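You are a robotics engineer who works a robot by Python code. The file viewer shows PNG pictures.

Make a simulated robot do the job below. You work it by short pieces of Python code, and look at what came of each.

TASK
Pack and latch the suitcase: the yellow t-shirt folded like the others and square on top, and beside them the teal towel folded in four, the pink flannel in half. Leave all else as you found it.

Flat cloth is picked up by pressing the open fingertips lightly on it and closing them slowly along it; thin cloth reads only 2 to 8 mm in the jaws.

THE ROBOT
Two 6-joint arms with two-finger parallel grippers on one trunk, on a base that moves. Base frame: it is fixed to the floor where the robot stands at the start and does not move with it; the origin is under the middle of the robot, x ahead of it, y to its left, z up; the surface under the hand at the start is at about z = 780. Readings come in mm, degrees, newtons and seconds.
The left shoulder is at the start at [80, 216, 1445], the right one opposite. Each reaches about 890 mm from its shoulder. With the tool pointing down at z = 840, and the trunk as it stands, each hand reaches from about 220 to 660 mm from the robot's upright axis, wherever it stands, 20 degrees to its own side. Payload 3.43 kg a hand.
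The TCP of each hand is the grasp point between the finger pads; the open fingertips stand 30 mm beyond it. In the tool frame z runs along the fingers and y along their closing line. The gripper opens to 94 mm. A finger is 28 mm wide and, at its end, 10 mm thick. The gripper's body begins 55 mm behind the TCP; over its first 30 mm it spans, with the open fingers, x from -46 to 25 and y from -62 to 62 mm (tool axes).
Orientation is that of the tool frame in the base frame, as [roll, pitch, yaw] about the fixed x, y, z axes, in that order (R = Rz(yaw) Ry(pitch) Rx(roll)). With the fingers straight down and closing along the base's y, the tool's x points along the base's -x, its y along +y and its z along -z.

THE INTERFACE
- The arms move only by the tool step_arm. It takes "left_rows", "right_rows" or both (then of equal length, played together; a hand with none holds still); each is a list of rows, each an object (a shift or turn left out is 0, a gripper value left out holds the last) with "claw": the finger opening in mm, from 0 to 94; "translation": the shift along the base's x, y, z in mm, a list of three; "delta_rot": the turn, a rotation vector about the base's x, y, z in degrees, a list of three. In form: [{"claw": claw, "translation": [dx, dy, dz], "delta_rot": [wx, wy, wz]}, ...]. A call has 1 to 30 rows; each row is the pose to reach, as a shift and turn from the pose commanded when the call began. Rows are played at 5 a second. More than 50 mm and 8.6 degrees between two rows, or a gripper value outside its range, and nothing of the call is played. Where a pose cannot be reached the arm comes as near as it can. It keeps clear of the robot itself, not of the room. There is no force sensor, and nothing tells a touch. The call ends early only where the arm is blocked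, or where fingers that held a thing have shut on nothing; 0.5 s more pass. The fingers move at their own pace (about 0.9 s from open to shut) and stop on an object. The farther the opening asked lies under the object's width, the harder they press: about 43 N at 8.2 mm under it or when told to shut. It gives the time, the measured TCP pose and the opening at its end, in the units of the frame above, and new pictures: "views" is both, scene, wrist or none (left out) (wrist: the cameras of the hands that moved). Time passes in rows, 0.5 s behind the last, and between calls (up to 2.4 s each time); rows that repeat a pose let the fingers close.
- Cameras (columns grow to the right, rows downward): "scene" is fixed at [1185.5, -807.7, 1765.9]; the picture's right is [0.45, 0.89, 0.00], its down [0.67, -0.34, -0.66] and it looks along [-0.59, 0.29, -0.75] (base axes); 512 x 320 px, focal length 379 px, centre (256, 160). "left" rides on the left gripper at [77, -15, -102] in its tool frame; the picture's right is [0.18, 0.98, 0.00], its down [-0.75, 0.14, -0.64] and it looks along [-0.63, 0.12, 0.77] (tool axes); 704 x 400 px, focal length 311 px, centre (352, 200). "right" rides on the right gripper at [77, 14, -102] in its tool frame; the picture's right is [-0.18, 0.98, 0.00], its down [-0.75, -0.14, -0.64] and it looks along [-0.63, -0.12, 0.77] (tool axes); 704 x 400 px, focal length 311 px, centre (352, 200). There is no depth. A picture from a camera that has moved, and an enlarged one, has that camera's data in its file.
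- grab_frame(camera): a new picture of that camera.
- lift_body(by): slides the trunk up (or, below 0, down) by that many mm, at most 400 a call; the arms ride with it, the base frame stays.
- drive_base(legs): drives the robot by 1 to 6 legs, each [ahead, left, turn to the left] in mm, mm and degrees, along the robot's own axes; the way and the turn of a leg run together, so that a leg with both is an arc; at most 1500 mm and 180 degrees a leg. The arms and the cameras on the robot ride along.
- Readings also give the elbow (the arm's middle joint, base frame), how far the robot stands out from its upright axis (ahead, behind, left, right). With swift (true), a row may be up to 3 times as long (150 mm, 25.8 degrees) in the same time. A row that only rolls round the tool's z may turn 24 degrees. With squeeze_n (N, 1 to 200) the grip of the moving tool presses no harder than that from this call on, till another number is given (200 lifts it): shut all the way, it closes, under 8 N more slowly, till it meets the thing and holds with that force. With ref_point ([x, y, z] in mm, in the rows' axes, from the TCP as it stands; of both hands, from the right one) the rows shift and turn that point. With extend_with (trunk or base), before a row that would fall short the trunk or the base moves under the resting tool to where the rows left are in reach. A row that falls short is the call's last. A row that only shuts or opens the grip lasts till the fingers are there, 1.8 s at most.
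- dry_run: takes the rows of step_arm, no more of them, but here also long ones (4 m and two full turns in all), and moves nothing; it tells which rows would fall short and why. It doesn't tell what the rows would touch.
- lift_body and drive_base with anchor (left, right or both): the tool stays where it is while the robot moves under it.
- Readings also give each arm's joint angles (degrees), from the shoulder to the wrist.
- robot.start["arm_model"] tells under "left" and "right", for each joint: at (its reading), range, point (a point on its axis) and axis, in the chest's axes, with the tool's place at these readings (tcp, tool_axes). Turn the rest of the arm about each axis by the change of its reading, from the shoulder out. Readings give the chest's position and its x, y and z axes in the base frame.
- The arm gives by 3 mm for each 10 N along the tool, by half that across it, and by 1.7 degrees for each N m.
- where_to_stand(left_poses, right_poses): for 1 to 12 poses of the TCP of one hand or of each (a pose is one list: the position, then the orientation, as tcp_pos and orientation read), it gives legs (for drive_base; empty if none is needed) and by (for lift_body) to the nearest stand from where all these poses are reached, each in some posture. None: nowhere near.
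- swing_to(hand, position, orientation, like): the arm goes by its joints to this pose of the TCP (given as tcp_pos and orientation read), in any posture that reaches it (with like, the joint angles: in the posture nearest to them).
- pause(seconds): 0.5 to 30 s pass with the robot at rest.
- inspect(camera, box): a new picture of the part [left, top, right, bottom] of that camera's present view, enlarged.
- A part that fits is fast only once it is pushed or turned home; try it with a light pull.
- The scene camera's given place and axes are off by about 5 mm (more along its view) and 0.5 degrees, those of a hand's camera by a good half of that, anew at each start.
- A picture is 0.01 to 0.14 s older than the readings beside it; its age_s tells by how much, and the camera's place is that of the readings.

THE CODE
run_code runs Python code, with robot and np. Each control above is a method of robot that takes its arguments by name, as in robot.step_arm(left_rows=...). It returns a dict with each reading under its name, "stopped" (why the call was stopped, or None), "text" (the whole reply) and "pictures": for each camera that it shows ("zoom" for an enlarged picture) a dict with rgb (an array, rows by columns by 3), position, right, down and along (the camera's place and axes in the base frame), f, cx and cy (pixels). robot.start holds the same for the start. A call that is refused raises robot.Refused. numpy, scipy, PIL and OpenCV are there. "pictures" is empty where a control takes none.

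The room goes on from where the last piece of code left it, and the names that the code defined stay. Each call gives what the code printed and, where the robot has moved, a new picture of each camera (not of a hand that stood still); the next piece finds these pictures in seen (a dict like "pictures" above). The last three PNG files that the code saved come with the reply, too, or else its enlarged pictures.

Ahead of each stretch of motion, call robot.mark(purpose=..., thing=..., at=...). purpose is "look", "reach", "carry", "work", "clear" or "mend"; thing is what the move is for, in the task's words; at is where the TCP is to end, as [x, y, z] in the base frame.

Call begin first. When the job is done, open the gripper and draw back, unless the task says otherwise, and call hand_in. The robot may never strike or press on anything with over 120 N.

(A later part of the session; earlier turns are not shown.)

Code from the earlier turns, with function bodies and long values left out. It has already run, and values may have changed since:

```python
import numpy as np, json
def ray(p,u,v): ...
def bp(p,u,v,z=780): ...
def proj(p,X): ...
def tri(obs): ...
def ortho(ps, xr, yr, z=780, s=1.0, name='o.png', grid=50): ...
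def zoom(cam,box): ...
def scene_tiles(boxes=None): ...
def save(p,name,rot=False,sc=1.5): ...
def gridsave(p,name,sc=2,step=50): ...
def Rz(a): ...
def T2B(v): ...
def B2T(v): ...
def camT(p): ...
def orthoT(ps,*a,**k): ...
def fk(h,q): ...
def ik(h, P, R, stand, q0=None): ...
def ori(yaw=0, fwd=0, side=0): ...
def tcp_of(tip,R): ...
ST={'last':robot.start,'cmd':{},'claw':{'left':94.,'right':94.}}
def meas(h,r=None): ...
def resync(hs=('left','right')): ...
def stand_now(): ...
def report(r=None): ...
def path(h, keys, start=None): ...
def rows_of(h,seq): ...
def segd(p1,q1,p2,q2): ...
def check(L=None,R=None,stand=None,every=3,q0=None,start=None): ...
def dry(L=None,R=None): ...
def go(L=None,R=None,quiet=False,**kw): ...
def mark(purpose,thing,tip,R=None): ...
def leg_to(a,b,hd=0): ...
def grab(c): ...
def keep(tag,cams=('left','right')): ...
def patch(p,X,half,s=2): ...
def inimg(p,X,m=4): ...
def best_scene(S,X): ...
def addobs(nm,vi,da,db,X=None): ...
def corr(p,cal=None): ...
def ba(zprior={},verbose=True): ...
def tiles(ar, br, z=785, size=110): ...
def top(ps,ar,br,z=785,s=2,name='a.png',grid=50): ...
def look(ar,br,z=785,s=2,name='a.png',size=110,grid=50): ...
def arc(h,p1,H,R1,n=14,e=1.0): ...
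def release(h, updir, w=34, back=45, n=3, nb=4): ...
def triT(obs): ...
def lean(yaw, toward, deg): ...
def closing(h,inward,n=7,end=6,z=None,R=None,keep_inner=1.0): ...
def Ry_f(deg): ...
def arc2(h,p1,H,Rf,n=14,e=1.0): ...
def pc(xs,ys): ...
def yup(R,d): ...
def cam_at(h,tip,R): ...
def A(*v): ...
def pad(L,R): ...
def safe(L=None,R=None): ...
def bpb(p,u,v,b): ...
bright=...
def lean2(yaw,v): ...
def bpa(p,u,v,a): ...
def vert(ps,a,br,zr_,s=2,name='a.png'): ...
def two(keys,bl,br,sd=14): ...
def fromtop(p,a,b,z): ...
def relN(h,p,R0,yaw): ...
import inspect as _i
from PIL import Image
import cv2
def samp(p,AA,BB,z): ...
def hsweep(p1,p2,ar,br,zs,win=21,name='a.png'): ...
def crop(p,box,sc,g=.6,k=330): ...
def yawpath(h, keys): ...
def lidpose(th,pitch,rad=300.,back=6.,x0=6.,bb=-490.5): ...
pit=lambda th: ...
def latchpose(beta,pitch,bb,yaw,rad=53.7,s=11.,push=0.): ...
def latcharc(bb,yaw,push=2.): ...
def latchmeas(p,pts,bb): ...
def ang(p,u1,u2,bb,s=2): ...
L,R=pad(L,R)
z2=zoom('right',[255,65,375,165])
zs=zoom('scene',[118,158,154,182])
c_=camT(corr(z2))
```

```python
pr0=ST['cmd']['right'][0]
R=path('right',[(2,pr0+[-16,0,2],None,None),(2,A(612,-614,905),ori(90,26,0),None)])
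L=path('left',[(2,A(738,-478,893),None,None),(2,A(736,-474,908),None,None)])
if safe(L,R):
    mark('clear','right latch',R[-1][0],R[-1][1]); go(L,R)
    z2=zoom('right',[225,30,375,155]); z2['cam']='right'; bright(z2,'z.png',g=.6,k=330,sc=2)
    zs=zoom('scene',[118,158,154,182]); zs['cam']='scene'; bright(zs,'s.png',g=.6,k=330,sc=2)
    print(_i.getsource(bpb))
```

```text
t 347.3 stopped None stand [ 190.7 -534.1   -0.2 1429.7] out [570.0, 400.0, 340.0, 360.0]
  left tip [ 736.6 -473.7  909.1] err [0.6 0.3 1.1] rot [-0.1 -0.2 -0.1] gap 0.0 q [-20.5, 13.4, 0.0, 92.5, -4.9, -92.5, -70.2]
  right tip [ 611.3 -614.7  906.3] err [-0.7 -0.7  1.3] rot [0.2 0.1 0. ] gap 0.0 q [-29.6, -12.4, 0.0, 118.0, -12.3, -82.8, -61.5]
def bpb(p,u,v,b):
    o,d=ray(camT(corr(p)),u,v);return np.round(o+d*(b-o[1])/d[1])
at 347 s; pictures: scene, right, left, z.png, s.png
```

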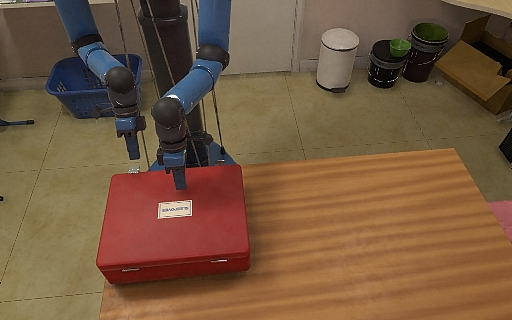

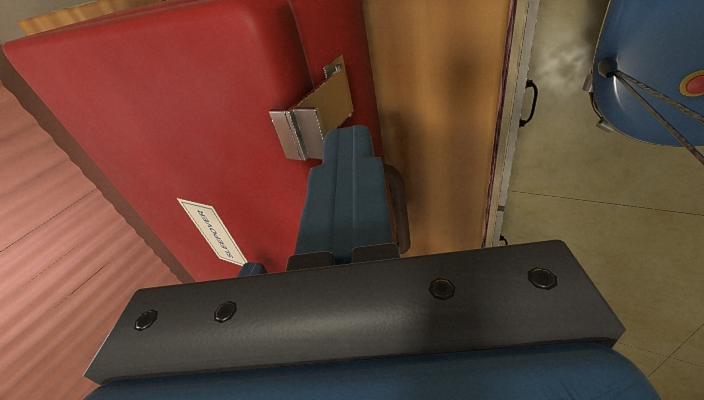

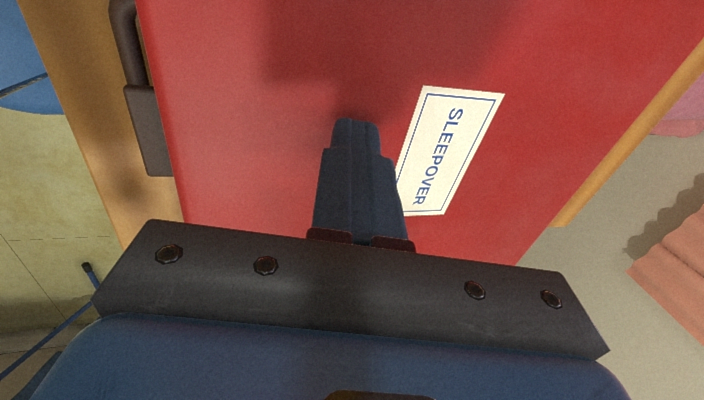

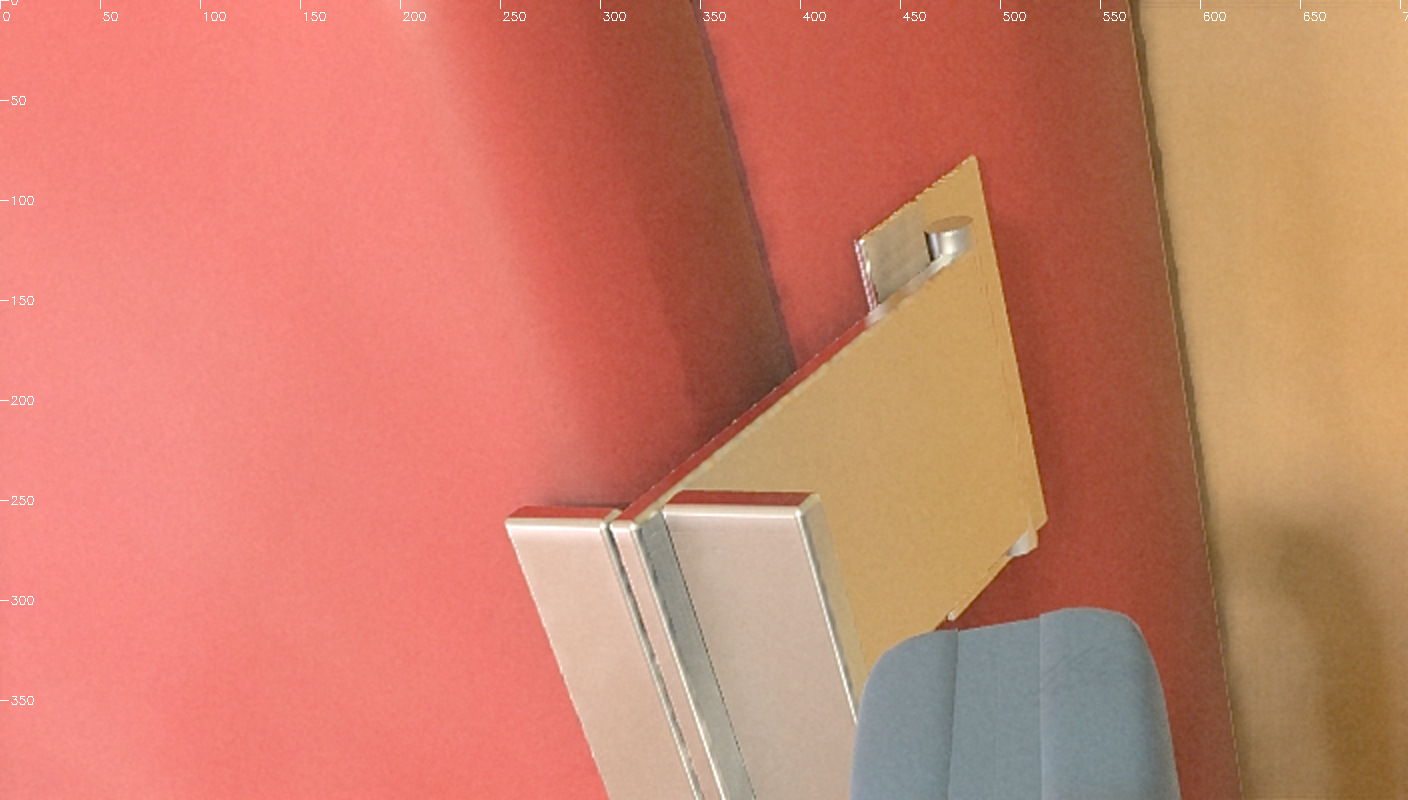

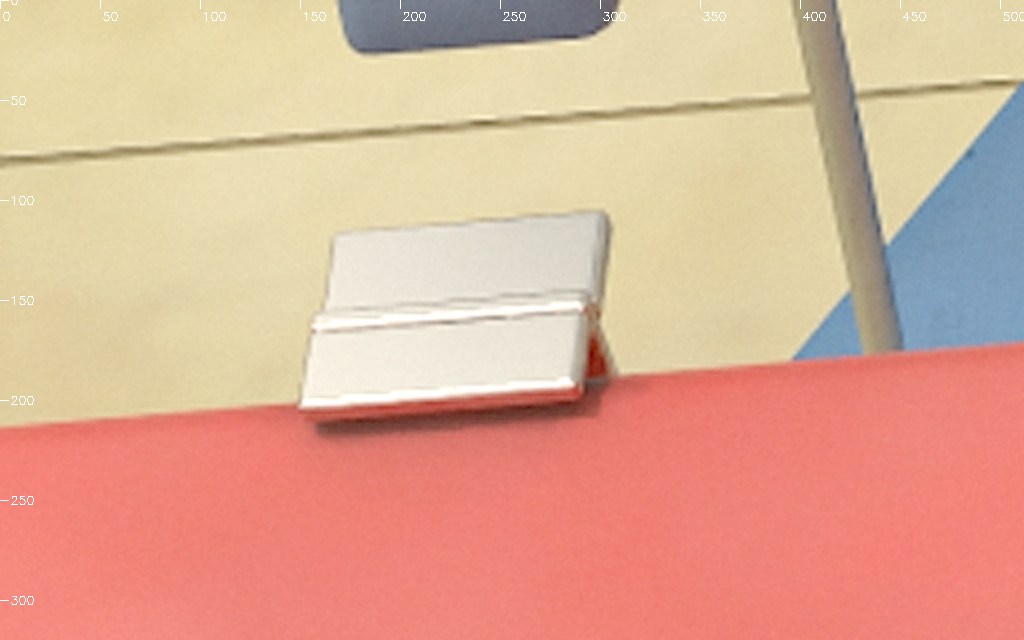

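```python
def bpb2(p,u,v,b):
    o,dd=ray(camT(corr(p)),u,v);return o+dd*(b-o[1])/dd[1]
def ang(p,u1,u2,bb,s=2):
    P1=bpb2(p,u1[0]/s,u1[1]/s,bb);P2=bpb2(p,u2[0]/s,u2[1]/s,bb);dd=P2-P1
    return np.round(P1,1),np.round(P2,1),round(np.degrees(np.arctan2(dd[2],-dd[0])),1)
for bb in(-630,-631):
    print('flap outer',ang(z2,(966,253),(637,521),bb));print('lip',ang(z2,(508,522),(606,524),bb));print('tab',ang(z2,(667,509),(800,514),bb))
print('plate',ang(z2,(975,158),(866,238),-635))
bl_=-365
pS,RS=latchpose(-33,-25,bl_,-90,55.7,s=10)
L=yawpath('left',[(0,ST['cmd']['left'][0],-90,14,0,0),(4,A(680,-400,925),-90,23,0,0),(4,A(590,-362,895),-90,36,0,0),(3,A(560,-363,838),-90,49,0,0),(3,A(572,bl_,810),-90,59,0,0),(3,pS,-90,65,0,0)])
R=yawpath('right',[(0,ST['cmd']['right'][0],90,26,0,0),(3,A(620,-614,928),90,24,0,0),(5,A(690,-570,932),90,19,0,0),(5,A(735,-505,918),90,14,0,0),(4,A(738,-500,902),90,14,0,0)])
L,R=pad(L,R);o=check(L,R,every=4);print(safe(L,R))
AL=latcharc(bl_,-90,12)
_=check(AL,[R[-1]]*len(AL),q0={h:o[h][-1][0] for h in o},start={'left':L[-1],'right':R[-1]},every=0)
```

```text
flap outer (array([ 649.5, -630. ,  840.5]), array([ 650.1, -630. ,  898.2]), np.float64(90.7))
lip (array([ 662.9, -630. ,  899.1]), array([ 652.8, -630. ,  898.9]), np.float64(-1.6))
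tab (array([ 648.6, -630. ,  896. ]), array([ 635.7, -630. ,  896.1]), np.float64(0.5))
flap outer (array([ 647.8, -631. ,  843.4]), array([ 648.4, -631. ,  900.1]), np.float64(90.7))
lip (array([ 660.9, -631. ,  901. ]), array([ 651. , -631. ,  900.8]), np.float64(-1.6))
tab (array([ 646.9, -631. ,  897.9]), array([ 634.2, -631. ,  898. ]), np.float64(0.5))
plate (array([ 653.8, -635. ,  827.8]), array([ 654.4, -635. ,  849.9]), np.float64(91.5))
   l 0 [ 725. -452.  916.] [-19.  10.  98.  -5. -93. -72.] elbow [ 363. -350. 1079.]
   l 4 [ 659. -387.  922.] [-13.  -9. 118.  -6. -83. -77.] elbow [ 251. -314. 1066.]
   l 8 [ 576. -362.  878.] [-16. -31. 120. -13. -50. -69.] elbow [ 120. -275. 1101.]
   l 12 [ 566. -365.  817.] [-24. -33. 101. -56. -24. -22.] elbow [ 119. -249. 1106.]
   l 16 [ 604. -365.  796.] [ -21.  -26.   86. -101.  -19.   21.] elbow [ 153. -273. 1088.]
left rows 17 max step [30.7  4.3] unreached [] qmin [ -25.  -35.   86. -101.  -93.  -77.] qmax [-12.  10. 123.  -5. -19.  21.] max dq 15.0
   r 0 [ 613. -614.  915.] [-29. -11. 119. -12. -85. -62.] elbow [ 239. -767. 1067.]
   r 4 [ 642. -604.  931.] [-27.  -4. 116. -10. -92. -65.] elbow [ 280. -745. 1066.]
   r 8 [ 701. -557.  931.] [-28.  10. 101.  -8. -94. -64.] elbow [ 355. -704. 1079.]
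   r 12 [ 735. -505.  918.] [-31.  20.  84.  -7. -92. -60.] elbow [ 406. -668. 1102.]
   r 16 [ 738. -500.  902.] [-31.  21.  81.  -7. -89. -59.] elbow [ 409. -665. 1104.]
right rows 17 max step [21.  1.] unreached [] qmin [-31. -11.  81. -12. -94. -65.] qmax [-27.  21. 120.  -7. -85. -59.] max dq 5.0
arm axis clearance 195
True
left rows 12 max step [15.5  5. ] unreached [] qmin [-21. -30.  88. -94. -72. -79.] qmax [-10. -15. 117.  -5. -19.  13.] max dq 25.0
right rows 12 max step [0 0] unreached [] qmin [-31.  21.  81.  -7. -89. -59.] qmax [-31.  21.  81.  -7. -89. -59.] max dq 0.0
arm axis clearance 169
at 347 s; pictures: scene
```

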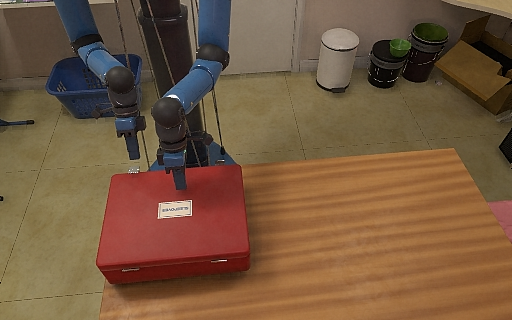

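```python
LH=A(646.5,0,840)
pS,RS=latchpose(-33,-31,bl_,-90,55.7,s=10);print(np.round(pS,1))
L=yawpath('left',[(0,ST['cmd']['left'][0],-90,14,0,0),(4,A(680,-400,925),-90,21,0,0),(4,A(590,-363,895),-90,33,0,0),(3,A(560,-364,840),-90,46,0,0),(3,A(572,bl_,813),-90,55,0,0),(3,pS,-90,59,0,0)])
L,R=pad(L,R);check(L,R,every=0)
if safe(L,R):
    mark('reach','left latch',pS,RS); go(L,R)
    d=keep('latchL0'); 
    zl=zoom('left',[240,40,500,240]); zl['cam']='left'; bright(zl,'z.png',g=.6,k=330)
```

```text
[ 603.2 -365.   795.9]
left rows 17 max step [30.5  4.3] unreached [] qmin [-23. -34.  91. -69. -93. -78.] qmax [-12.  10. 123.  -5. -18. -11.] max dq 11.0
right rows 17 max step [21.  1.] unreached [] qmin [-31. -11.  81. -12. -94. -65.] qmax [-27.  21. 120.  -7. -85. -59.] max dq 5.0
arm axis clearance 195
t 351.1 stopped None stand [ 190.9 -534.1   -0.2 1429.7] out [570.0, 400.0, 340.0, 360.0]
  left tip [ 603.9 -365.   796.8] err [0.7 0.  0.9] rot [ 0.2 -0.4 -0.1] gap 0.0 q [-19.4, -26.8, 0.0, 90.8, -70.8, -17.8, -10.1]
  right tip [ 737.2 -500.4  902.4] err [-0.8 -0.4  0.4] rot [ 0.  -0.  -0.1] gap 0.0 q [-31.5, 20.5, 0.0, 81.0, -7.2, -89.5, -59.3]
at 351 s; pictures: scene, right, left, z.png
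```

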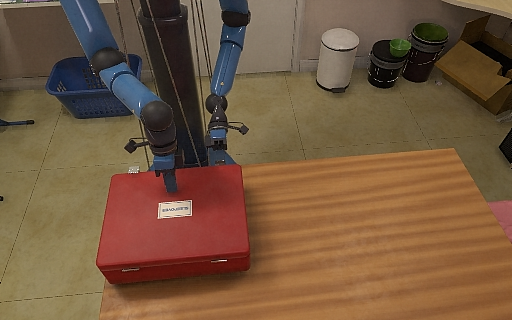

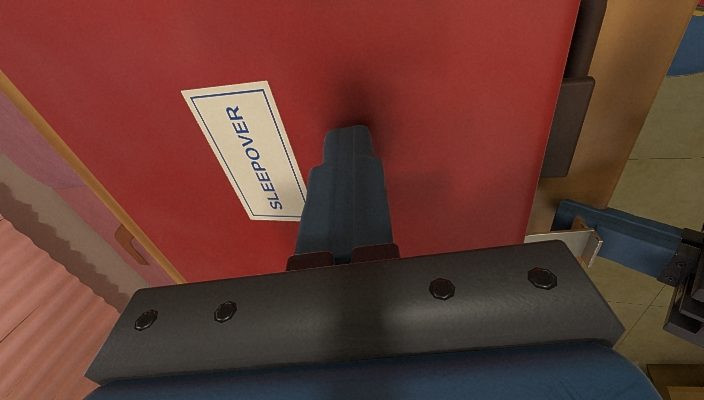

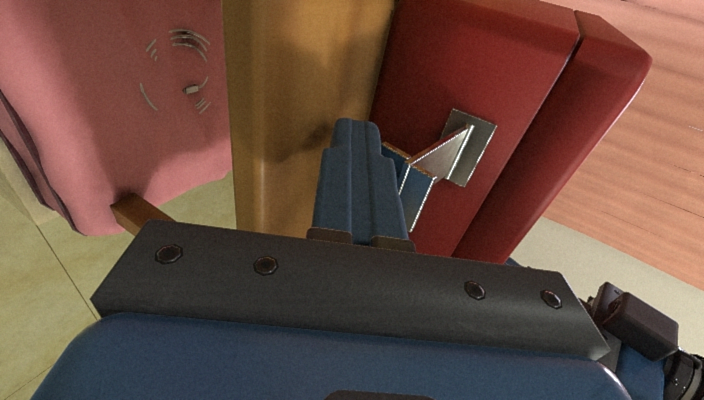

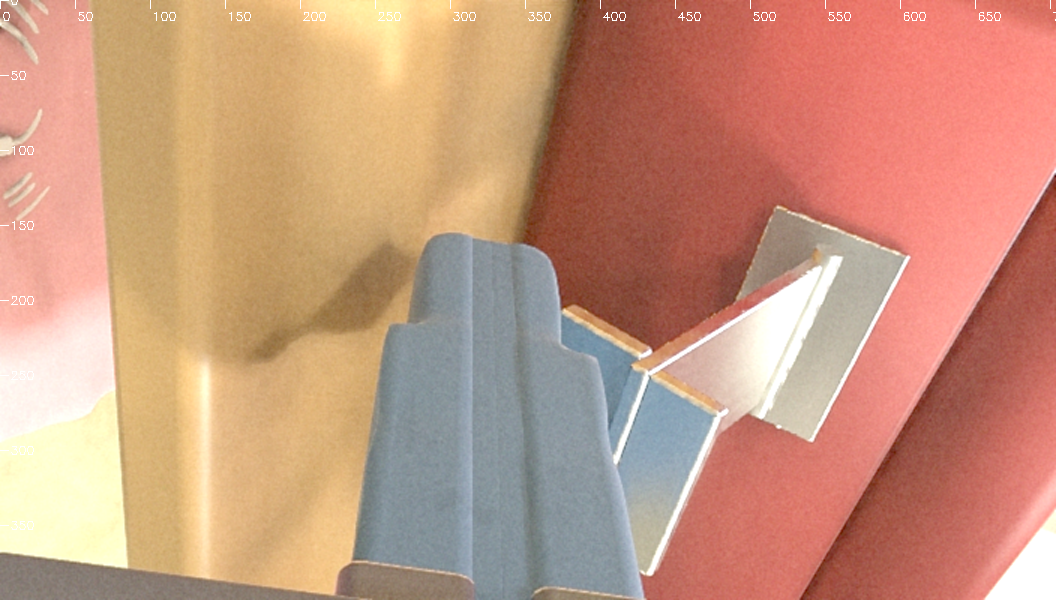

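```python
bes=[-26,-15,-2,12,26,40,52,61,67,71,74]
L=[latchpose(be,np.interp(be,[-26,74],[-33,-62]),bl_,-90,55.7)+(0,) for be in bes]+[latchpose(74,-62,bl_,-90,55.7,push=x)+(0,) for x in (2.5,5,7.5,9.5,11)]
R=path('right',[(3,A(738,-500,895),None,None),(5,A(739,-500,887),None,None),(5,A(740,-500,881),None,None)])
L,R=pad(L,R);check(L,R,every=0)
if safe(L,R):
    mark('work','left latch',L[-1][0],L[-1][1]); go(L,R)
    z2=zoom('left',[329,60,469,165]); z2['cam']='left'; bright(z2,'z.png',g=.6,k=330,sc=2)
    zs=zoom('scene',[203,151,239,175]); zs['cam']='scene'; bright(zs,'s.png',g=.6,k=330,sc=2)
```

```text
left rows 16 max step [15.1  4.1] unreached [] qmin [-19. -30.  94. -57. -72. -79.] qmax [-10. -15. 117.  -5. -19. -23.] max dq 15.0
right rows 16 max step [2.5 0. ] unreached [] qmin [-32.  21.  77.  -7. -89. -59.] qmax [-31.  21.  80.  -7. -85. -59.] max dq 0.0
arm axis clearance 167
t 354.7 stopped None stand [ 184.8 -534.3   -0.2 1429.8] out [570.0, 400.0, 340.0, 360.0]
  left tip [ 629.6 -363.4  881.2] err [-8.9  1.6  2. ] rot [0.3 0.2 0. ] gap 0.0 q [-10.0, -15.6, 0.0, 115.3, -5.2, -72.6, -79.5]
  right tip [ 739.8 -499.6  896.4] err [-0.2  0.4 15.4] rot [ 0.1 -1.  -0.5] gap 0.0 q [-31.4, 21.0, 0.0, 78.7, -7.6, -87.0, -58.7]
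at 355 s; pictures: scene, right, left, z.png, s.png
```

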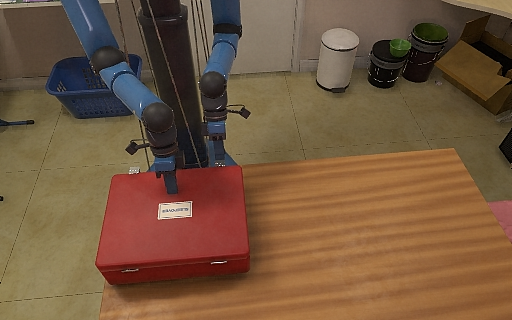

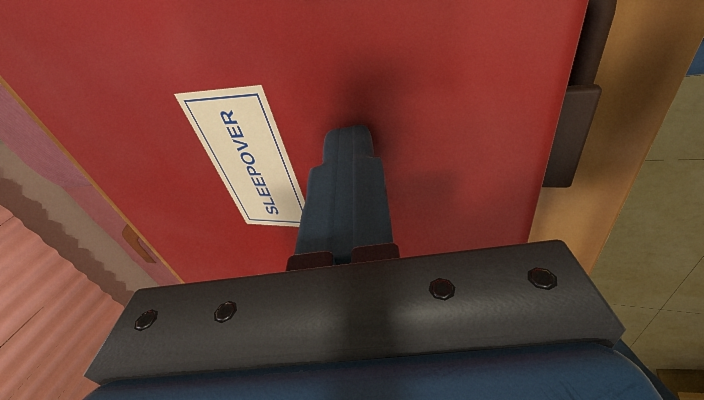

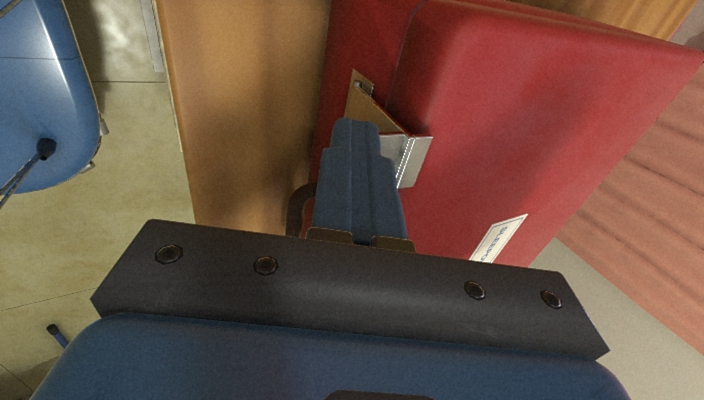

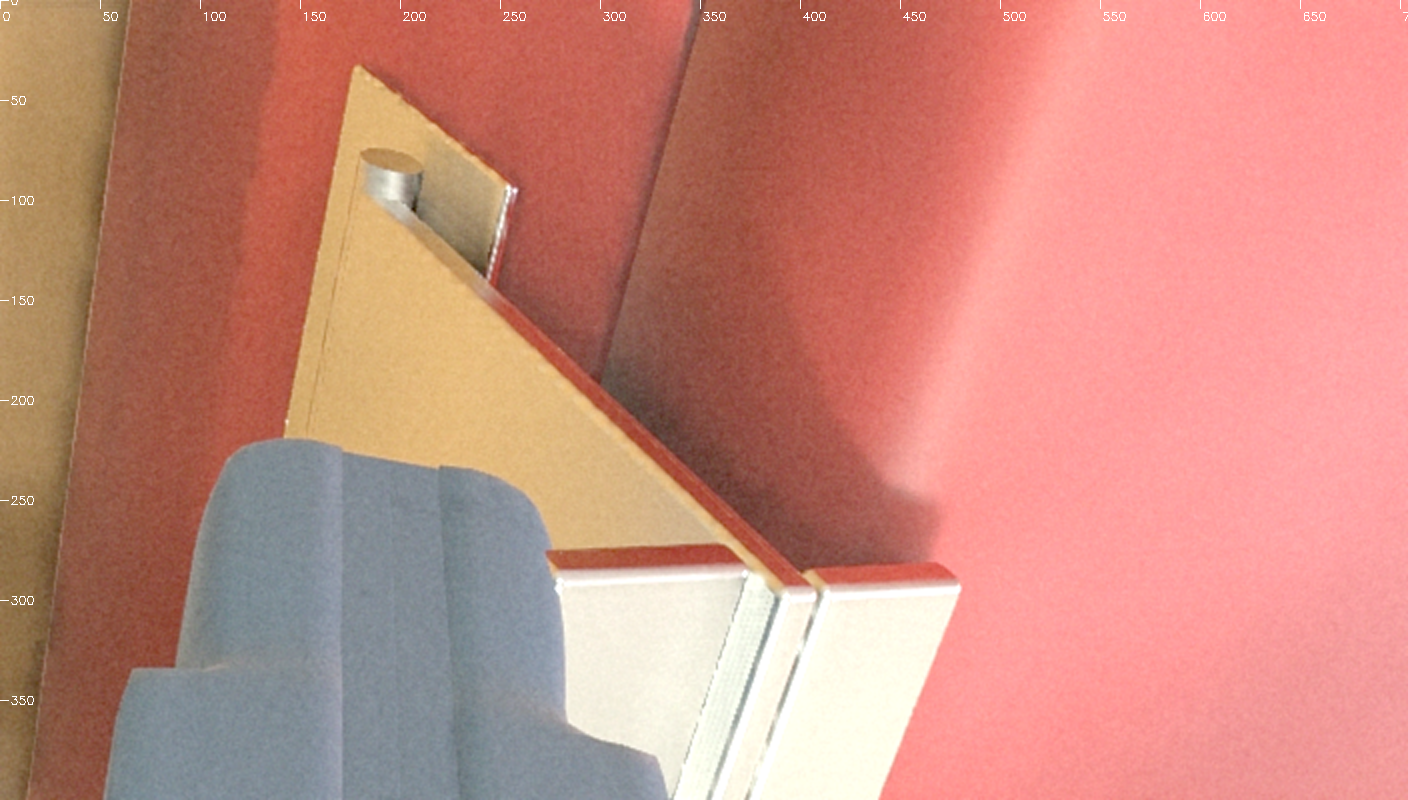

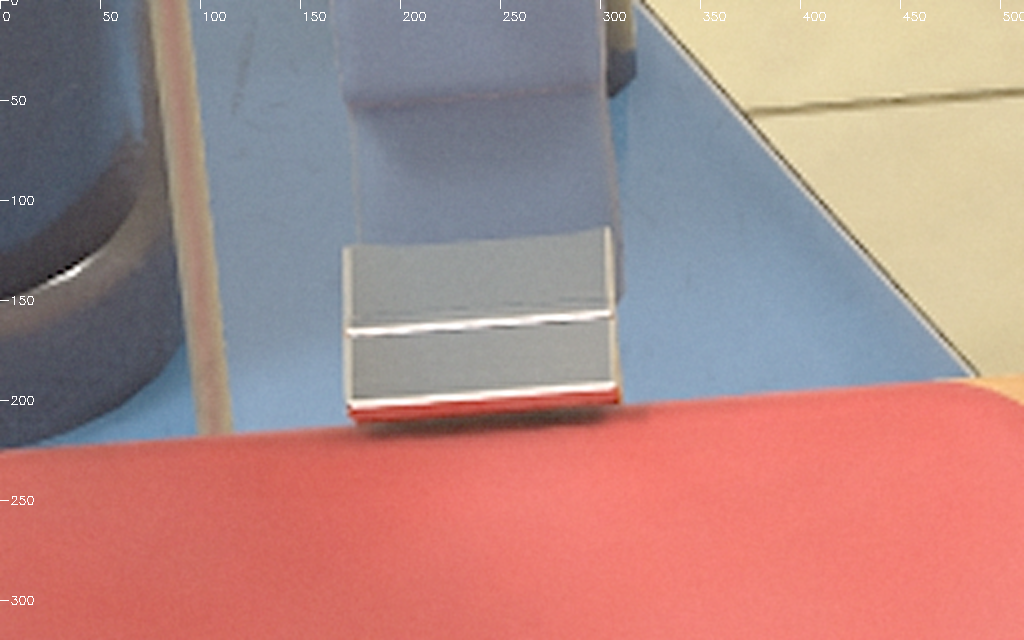

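```python
for bb in(-349,-350,-351):
    print('flap outer',ang(z2,(372,198),(782,592),bb));print('lip',ang(z2,(958,587),(822,593),bb));print('tab',ang(z2,(745,574),(560,584),bb))
print('plate',ang(z2,(361,66),(509,187),-345))
c_=camT(corr(z2))
print('seam',[np.round(bp(c_,u/2,v/2,866),1) for u,v in[(697,5),(602,378)]])
ps=look((600,980),(-720,-260),z=896,s=2,name='a.png',grid=50)
```

```text
flap outer (array([ 654.7, -349. ,  835.3]), array([ 651.5, -349. ,  896.7]), np.float64(87.0))
lip (array([ 665., -349.,  898.]), array([ 654.3, -349. ,  897.2]), np.float64(-4.1))
tab (array([ 650.3, -349. ,  894.3]), array([ 636.7, -349. ,  893.6]), np.float64(-2.8))
flap outer (array([ 656.3, -350. ,  832.8]), array([ 653. , -350. ,  895.2]), np.float64(87.0))
lip (array([ 666.7, -350. ,  896.5]), array([ 655.8, -350. ,  895.7]), np.float64(-4.1))
tab (array([ 651.8, -350. ,  892.7]), array([ 638., -350.,  892.]), np.float64(-2.8))
flap outer (array([ 657.8, -351. ,  830.3]), array([ 654.5, -351. ,  893.6]), np.float64(87.0))
lip (array([ 668.4, -351. ,  895. ]), array([ 657.4, -351. ,  894.2]), np.float64(-4.1))
tab (array([ 653.2, -351. ,  891.1]), array([ 639.3, -351. ,  890.5]), np.float64(-2.8))
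plate (array([ 662.4, -345. ,  817.1]), array([ 662. , -345. ,  842.9]), np.float64(89.1))
seam [array([ 657.1, -323.9,  866. ]), array([ 657.6, -349.6,  866. ])]
at 355 s; pictures: a.png
```

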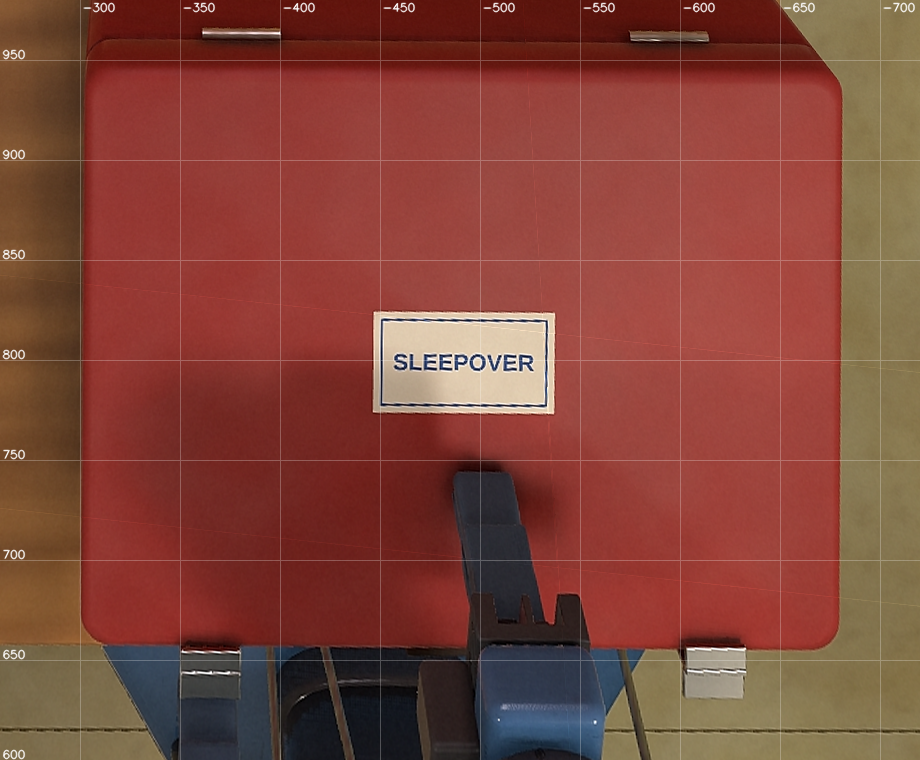

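```python
L=[latchpose(74,-62,bl_,-90,55.7,push=x)+(0,) for x in (11,11.5,13,14.5,16)]
R=path('right',[(2,A(738.5,-500,876),None,None)])
L,R=pad(L,R)
go(L,R)
z2=zoom('left',[329,60,469,165]); z2['cam']='left'; bright(z2,'z.png',g=.6,k=330,sc=2)
zs=zoom('scene',[203,151,239,175]); zs['cam']='scene'; bright(zs,'s.png',g=.6,k=330,sc=2)
```

```text
t 356.3 stopped None stand [ 183.1 -534.6   -0.2 1429.8] out [570.0, 400.0, 340.0, 360.0]
  left tip [ 632.6 -363.4  882.1] err [-10.9   1.6   3. ] rot [0.4 0.3 0. ] gap 0.0 q [-9.9, -14.9, 0.0, 114.8, -5.2, -73.0, -79.7]
  right tip [ 739.8 -499.6  896.4] err [ 1.3  0.4 20.4] rot [ 0.2 -1.7 -0.4] gap 0.0 q [-31.5, 20.8, 0.0, 78.7, -7.9, -86.3, -58.7]
at 356 s; pictures: scene, z.png, s.png
```

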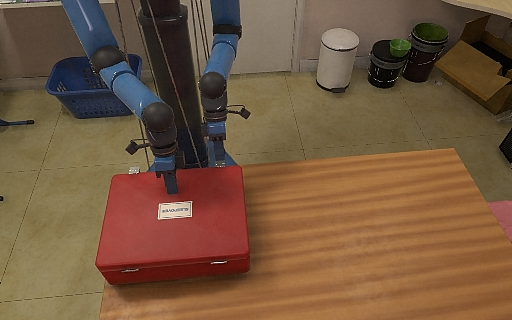

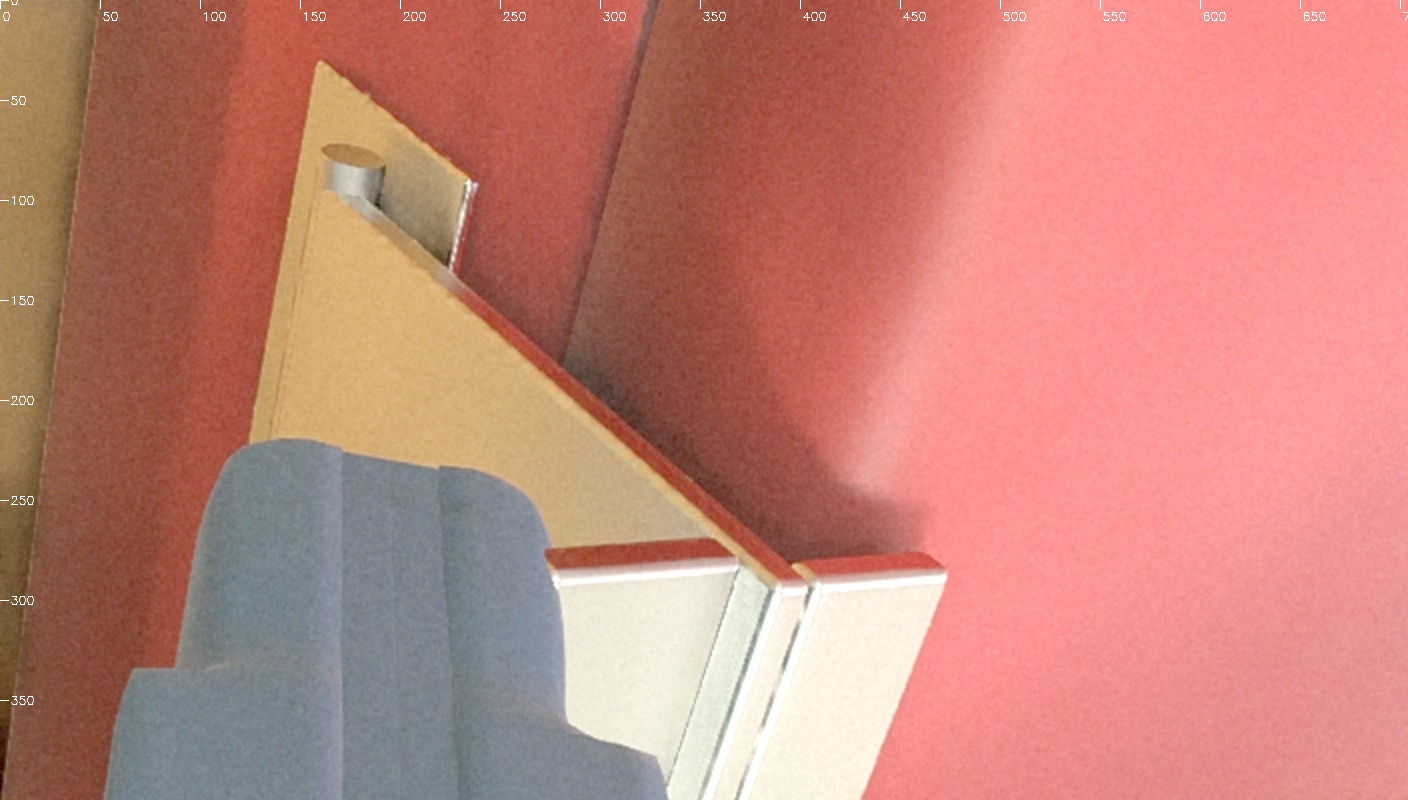

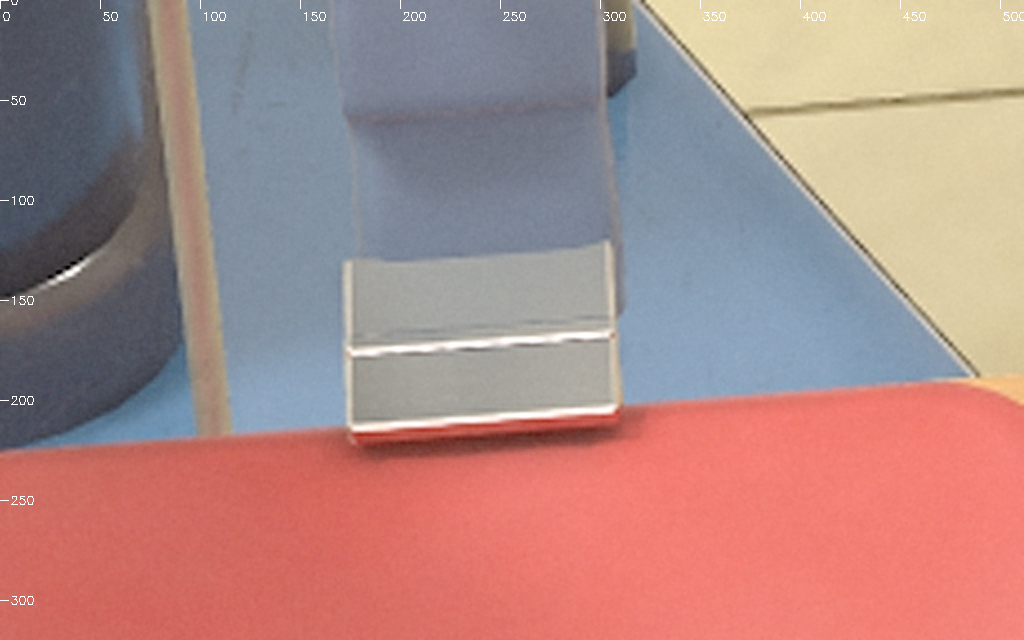

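```python
for bb in(-348,):
    print('flap outer',ang(z2,(334,192),(772,587),bb));print('lip',ang(z2,(944,575),(812,587),bb));print('tab',ang(z2,(736,567),(558,583),bb))
pl0=ST['cmd']['left'][0]
L=path('left',[(2,pl0+[-16,0,1],None,None),(2,A(612,-363,905),ori(-90,26,0),None)])
R=path('right',[(2,A(738,-500,890),None,None),(2,A(735,-504,910),None,None)])
if safe(L,R):
    mark('clear','left latch',L[-1][0],L[-1][1]); go(L,R)
    z2=zoom('left',[329,20,479,145]); z2['cam']='left'; bright(z2,'z.png',g=.6,k=330,sc=2)
    a1=zoom('scene',[118,158,154,182]);a2=zoom('scene',[203,151,239,175])
    Image.fromarray(np.hstack([crop(a1,(0,0,512,320),1.5),crop(a2,(0,0,512,320),1.5)])).save('s.png')
```

```text
flap outer (array([ 653.3, -348. ,  837.3]), array([ 652.6, -348. ,  898.4]), np.float64(89.4))
lip (array([ 666.2, -348. ,  898.8]), array([ 655.4, -348. ,  898.8]), np.float64(0.1))
tab (array([ 651.6, -348. ,  895.8]), array([ 638.3, -348. ,  896. ]), np.float64(0.6))
t 358.2 stopped None stand [ 190.7 -534.    -0.2 1429.7] out [570.0, 400.0, 340.0, 360.0]
  left tip [ 612.4 -362.2  905.5] err [0.4 0.8 0.5] rot [-0.1 -0.4  0. ] gap 0.0 q [-10.1, -17.9, 0.0, 122.2, -4.6, -78.3, -79.8]
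  right tip [ 734.1 -504.6  911.1] err [-0.9 -0.6  1.1] rot [-0.   0.  -0.1] gap 0.0 q [-31.3, 19.9, 0.0, 83.5, -7.2, -91.4, -59.8]
at 358 s; pictures: scene, right, left, z.png, s.png
```

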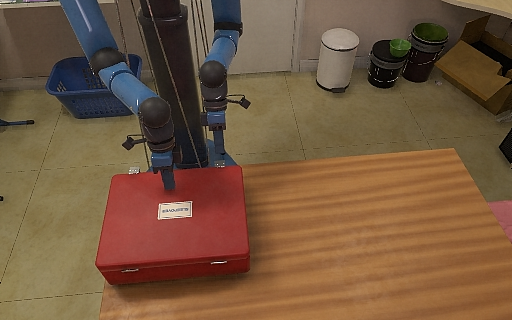

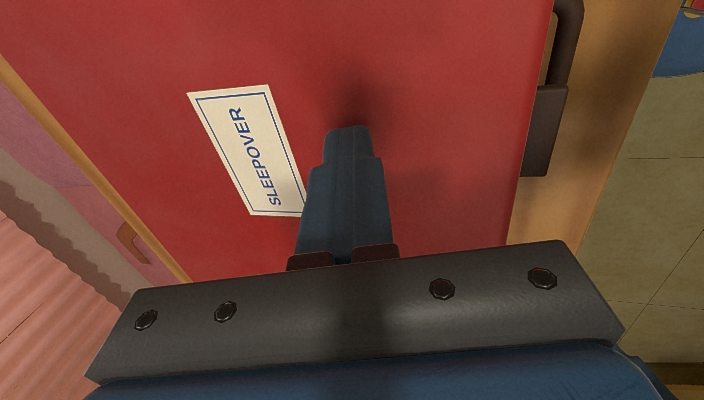

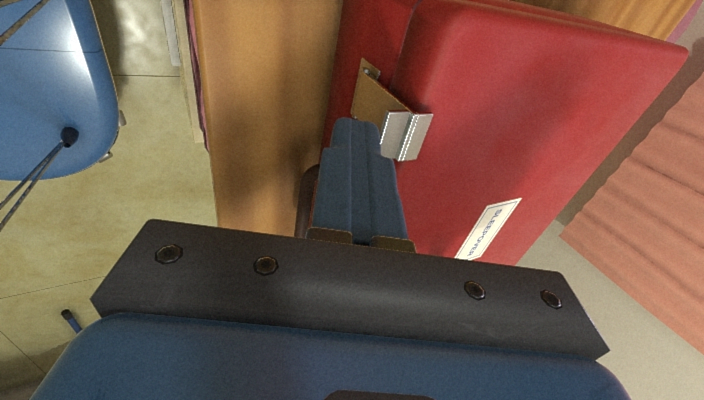

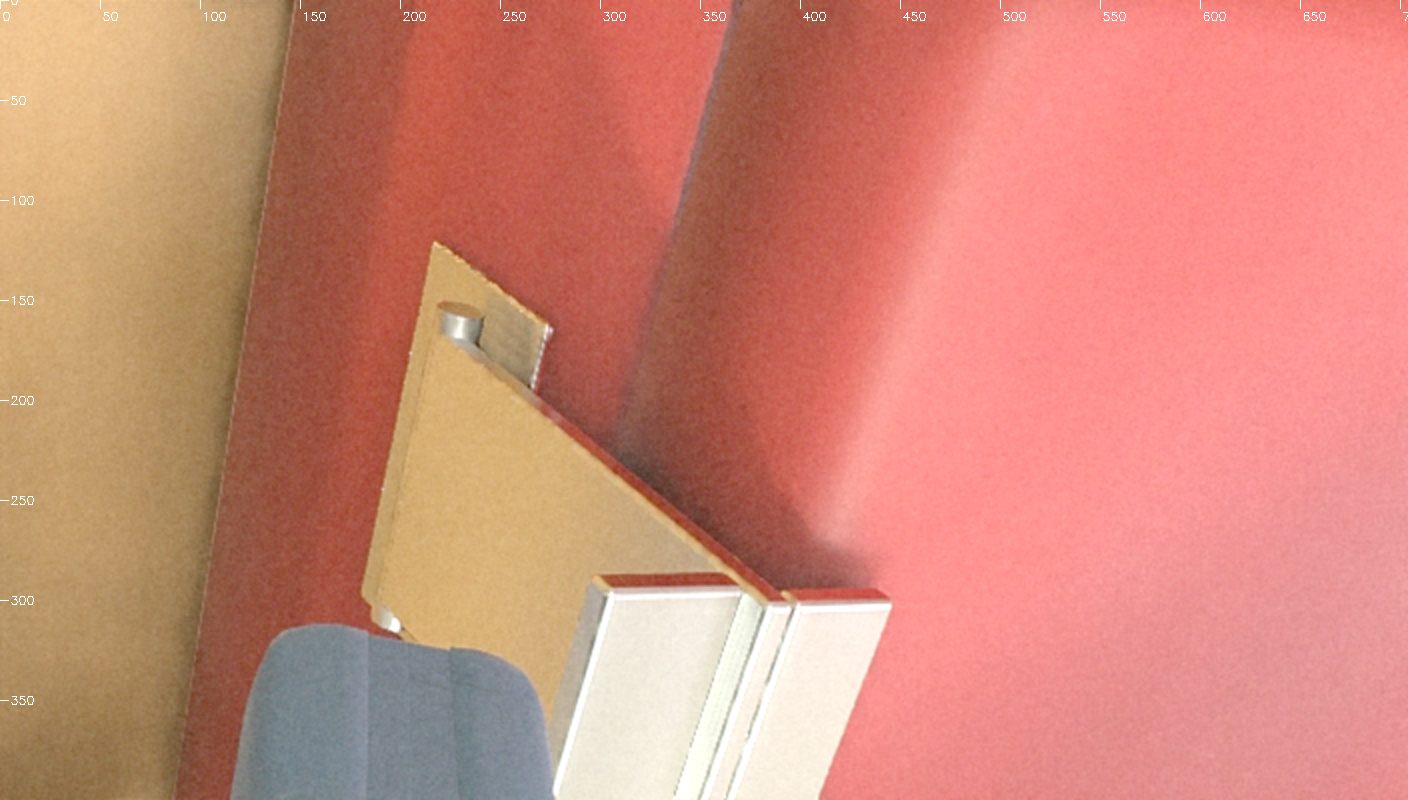

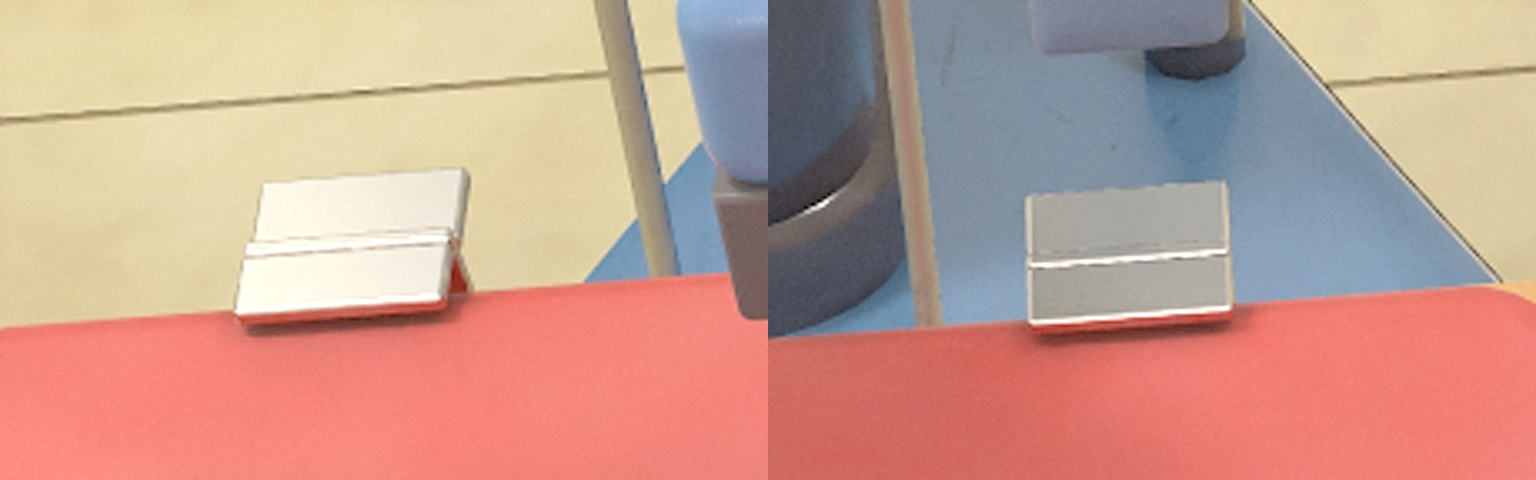

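```python
L=yawpath('left',[(0,ST['cmd']['left'][0],-90,26,0,0),(3,A(590,-345,950),-86,24,0,20),(6,A(560,-260,1030),-70,20,0,94)])
R=yawpath('right',[(0,ST['cmd']['right'][0],90,14,0,0),(3,A(705,-545,965),86,16,0,20),(6,A(570,-730,1030),70,20,0,94)])
check(L,R,every=0)
if safe(L,R):
    mark('clear','suitcase',R[-1][0],R[-1][1]); go(L,R)
    zs=zoom('scene',[80,150,280,300]); bright(zs,'s.png',g=.7,k=310,sc=2.4)
    a1=robot.start['pictures']['scene']['rgb'];a2=grab('scene')['rgb']
    Image.fromarray(cv2.resize(np.hstack([a1,a2]),None,fx=1.5,fy=1.5,interpolation=cv2.INTER_CUBIC)).save('a.png')
```

```text
left rows 9 max step [22.9  2.7] unreached [] qmin [ -10.  -19.  125.   -4. -112.  -83.] qmax [ 16. -13. 145.   6. -82. -79.] max dq 5.0
right rows 9 max step [50.8  2.7] unreached [] qmin [ -31.  -12.   89.   -8. -112.  -66.] qmax [ -5.  18. 144.  -2. -95. -58.] max dq 8.0
arm axis clearance 198
Traceback (most recent call last):
  File "code173", line 5, in <module>
    mark('clear','suitcase',R[-1][0],R[-1][1]); go(L,R)
                                                ~~^^^^^
  File "code9", line 95, in go
    r=robot.step_arm(**k);ST['last']=r
Refused: row 9 steps farther than a row can; nothing moved
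at 358 s; pictures: scene
```

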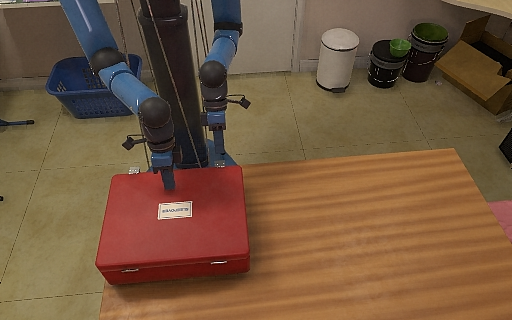

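```python
L=yawpath('left',[(0,ST['cmd']['left'][0],-90,26,0,0),(3,A(590,-345,950),-86,24,0,20),(6,A(562,-270,1022),-72,21,0,88),(2,A(560,-260,1030),-70,20,0,94)])
R=yawpath('right',[(0,ST['cmd']['right'][0],90,14,0,0),(3,A(705,-545,965),86,16,0,20),(6,A(585,-710,1024),72,19,0,88),(2,A(570,-730,1030),70,20,0,94)])
check(L,R,every=0)
if safe(L,R):
    mark('clear','suitcase',R[-1][0],R[-1][1]); go(L,R)
    zs=zoom('scene',[80,150,280,300]); bright(zs,'s.png',g=.7,k=310,sc=2.4)
    a1=robot.start['pictures']['scene']['rgb'];a2=grab('scene')['rgb']
    Image.fromarray(cv2.resize(np.hstack([a1,a2]),None,fx=1.5,fy=1.5,interpolation=cv2.INTER_CUBIC)).save('a.png')
```

```text
left rows 11 max step [21.   2.4] unreached [] qmin [ -10.  -19.  126.   -4. -112.  -83.] qmax [ 16. -13. 145.   6. -82. -79.] max dq 4.0
right rows 11 max step [42.5  2.4] unreached [] qmin [ -31.  -12.   89.   -8. -112.  -66.] qmax [ -5.  18. 144.  -2. -95. -59.] max dq 8.0
arm axis clearance 198
t 361.0 stopped None stand [ 190.2 -534.    -0.2 1429.7] out [430.0, 400.0, 370.0, 360.0]
  left tip [ 559.7 -259.9 1030.9] err [-0.3  0.1  0.9] rot [ 0.1 -0.1  0. ] gap 94.0 q [16.0, -13.1, 0.0, 144.7, 5.7, -112.1, -82.7]
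  right tip [ 568.8 -730.5 1030.9] err [-1.2 -0.5  0.9] rot [0.  0.4 0. ] gap 94.0 q [-5.2, -12.1, 0.0, 144.0, -1.8, -112.3, -66.0]
at 361 s; pictures: scene, right, left, s.png, a.png
```

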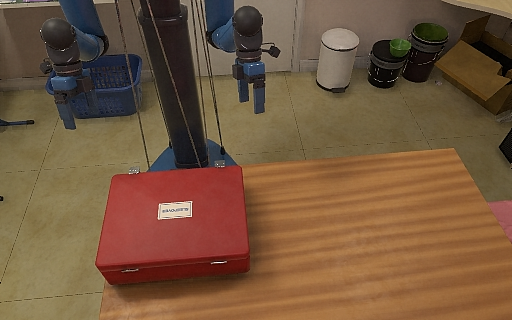

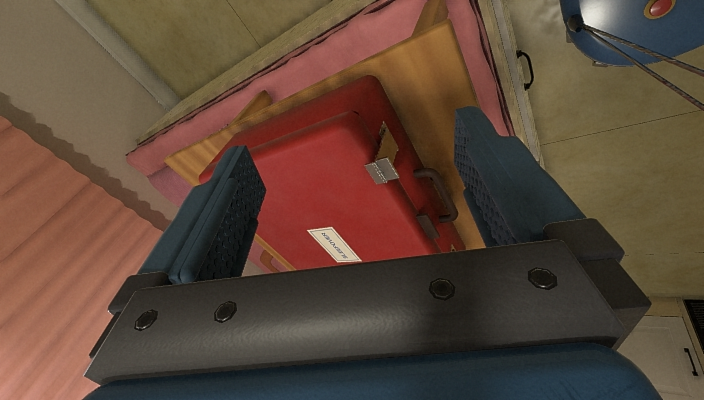

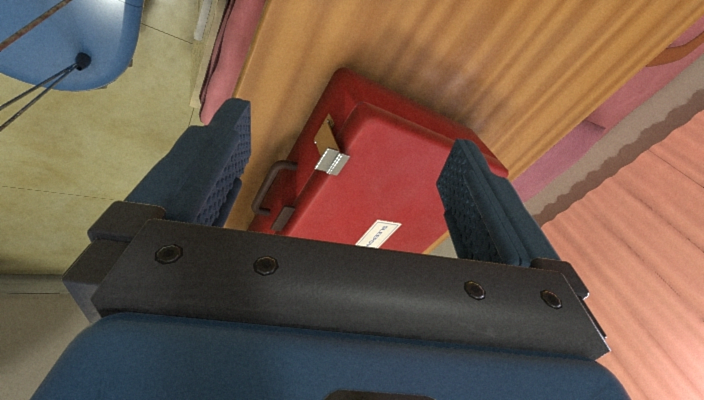

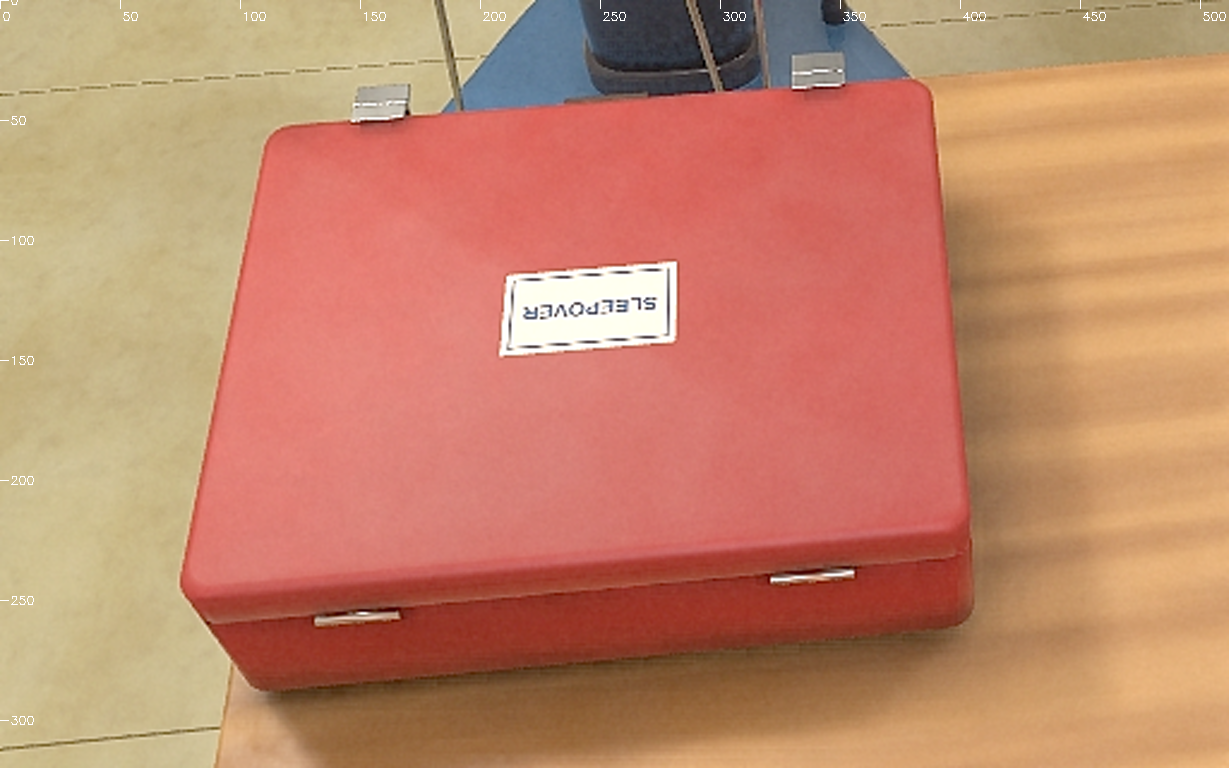

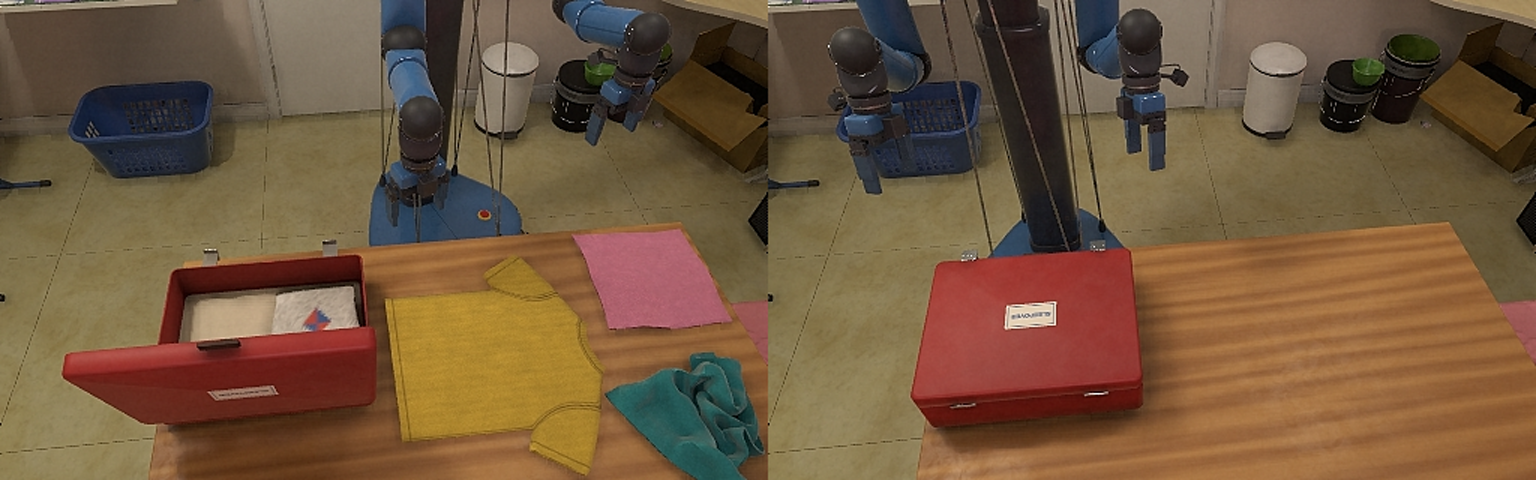

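Request:
hand_in()

```text
Handed in.
```

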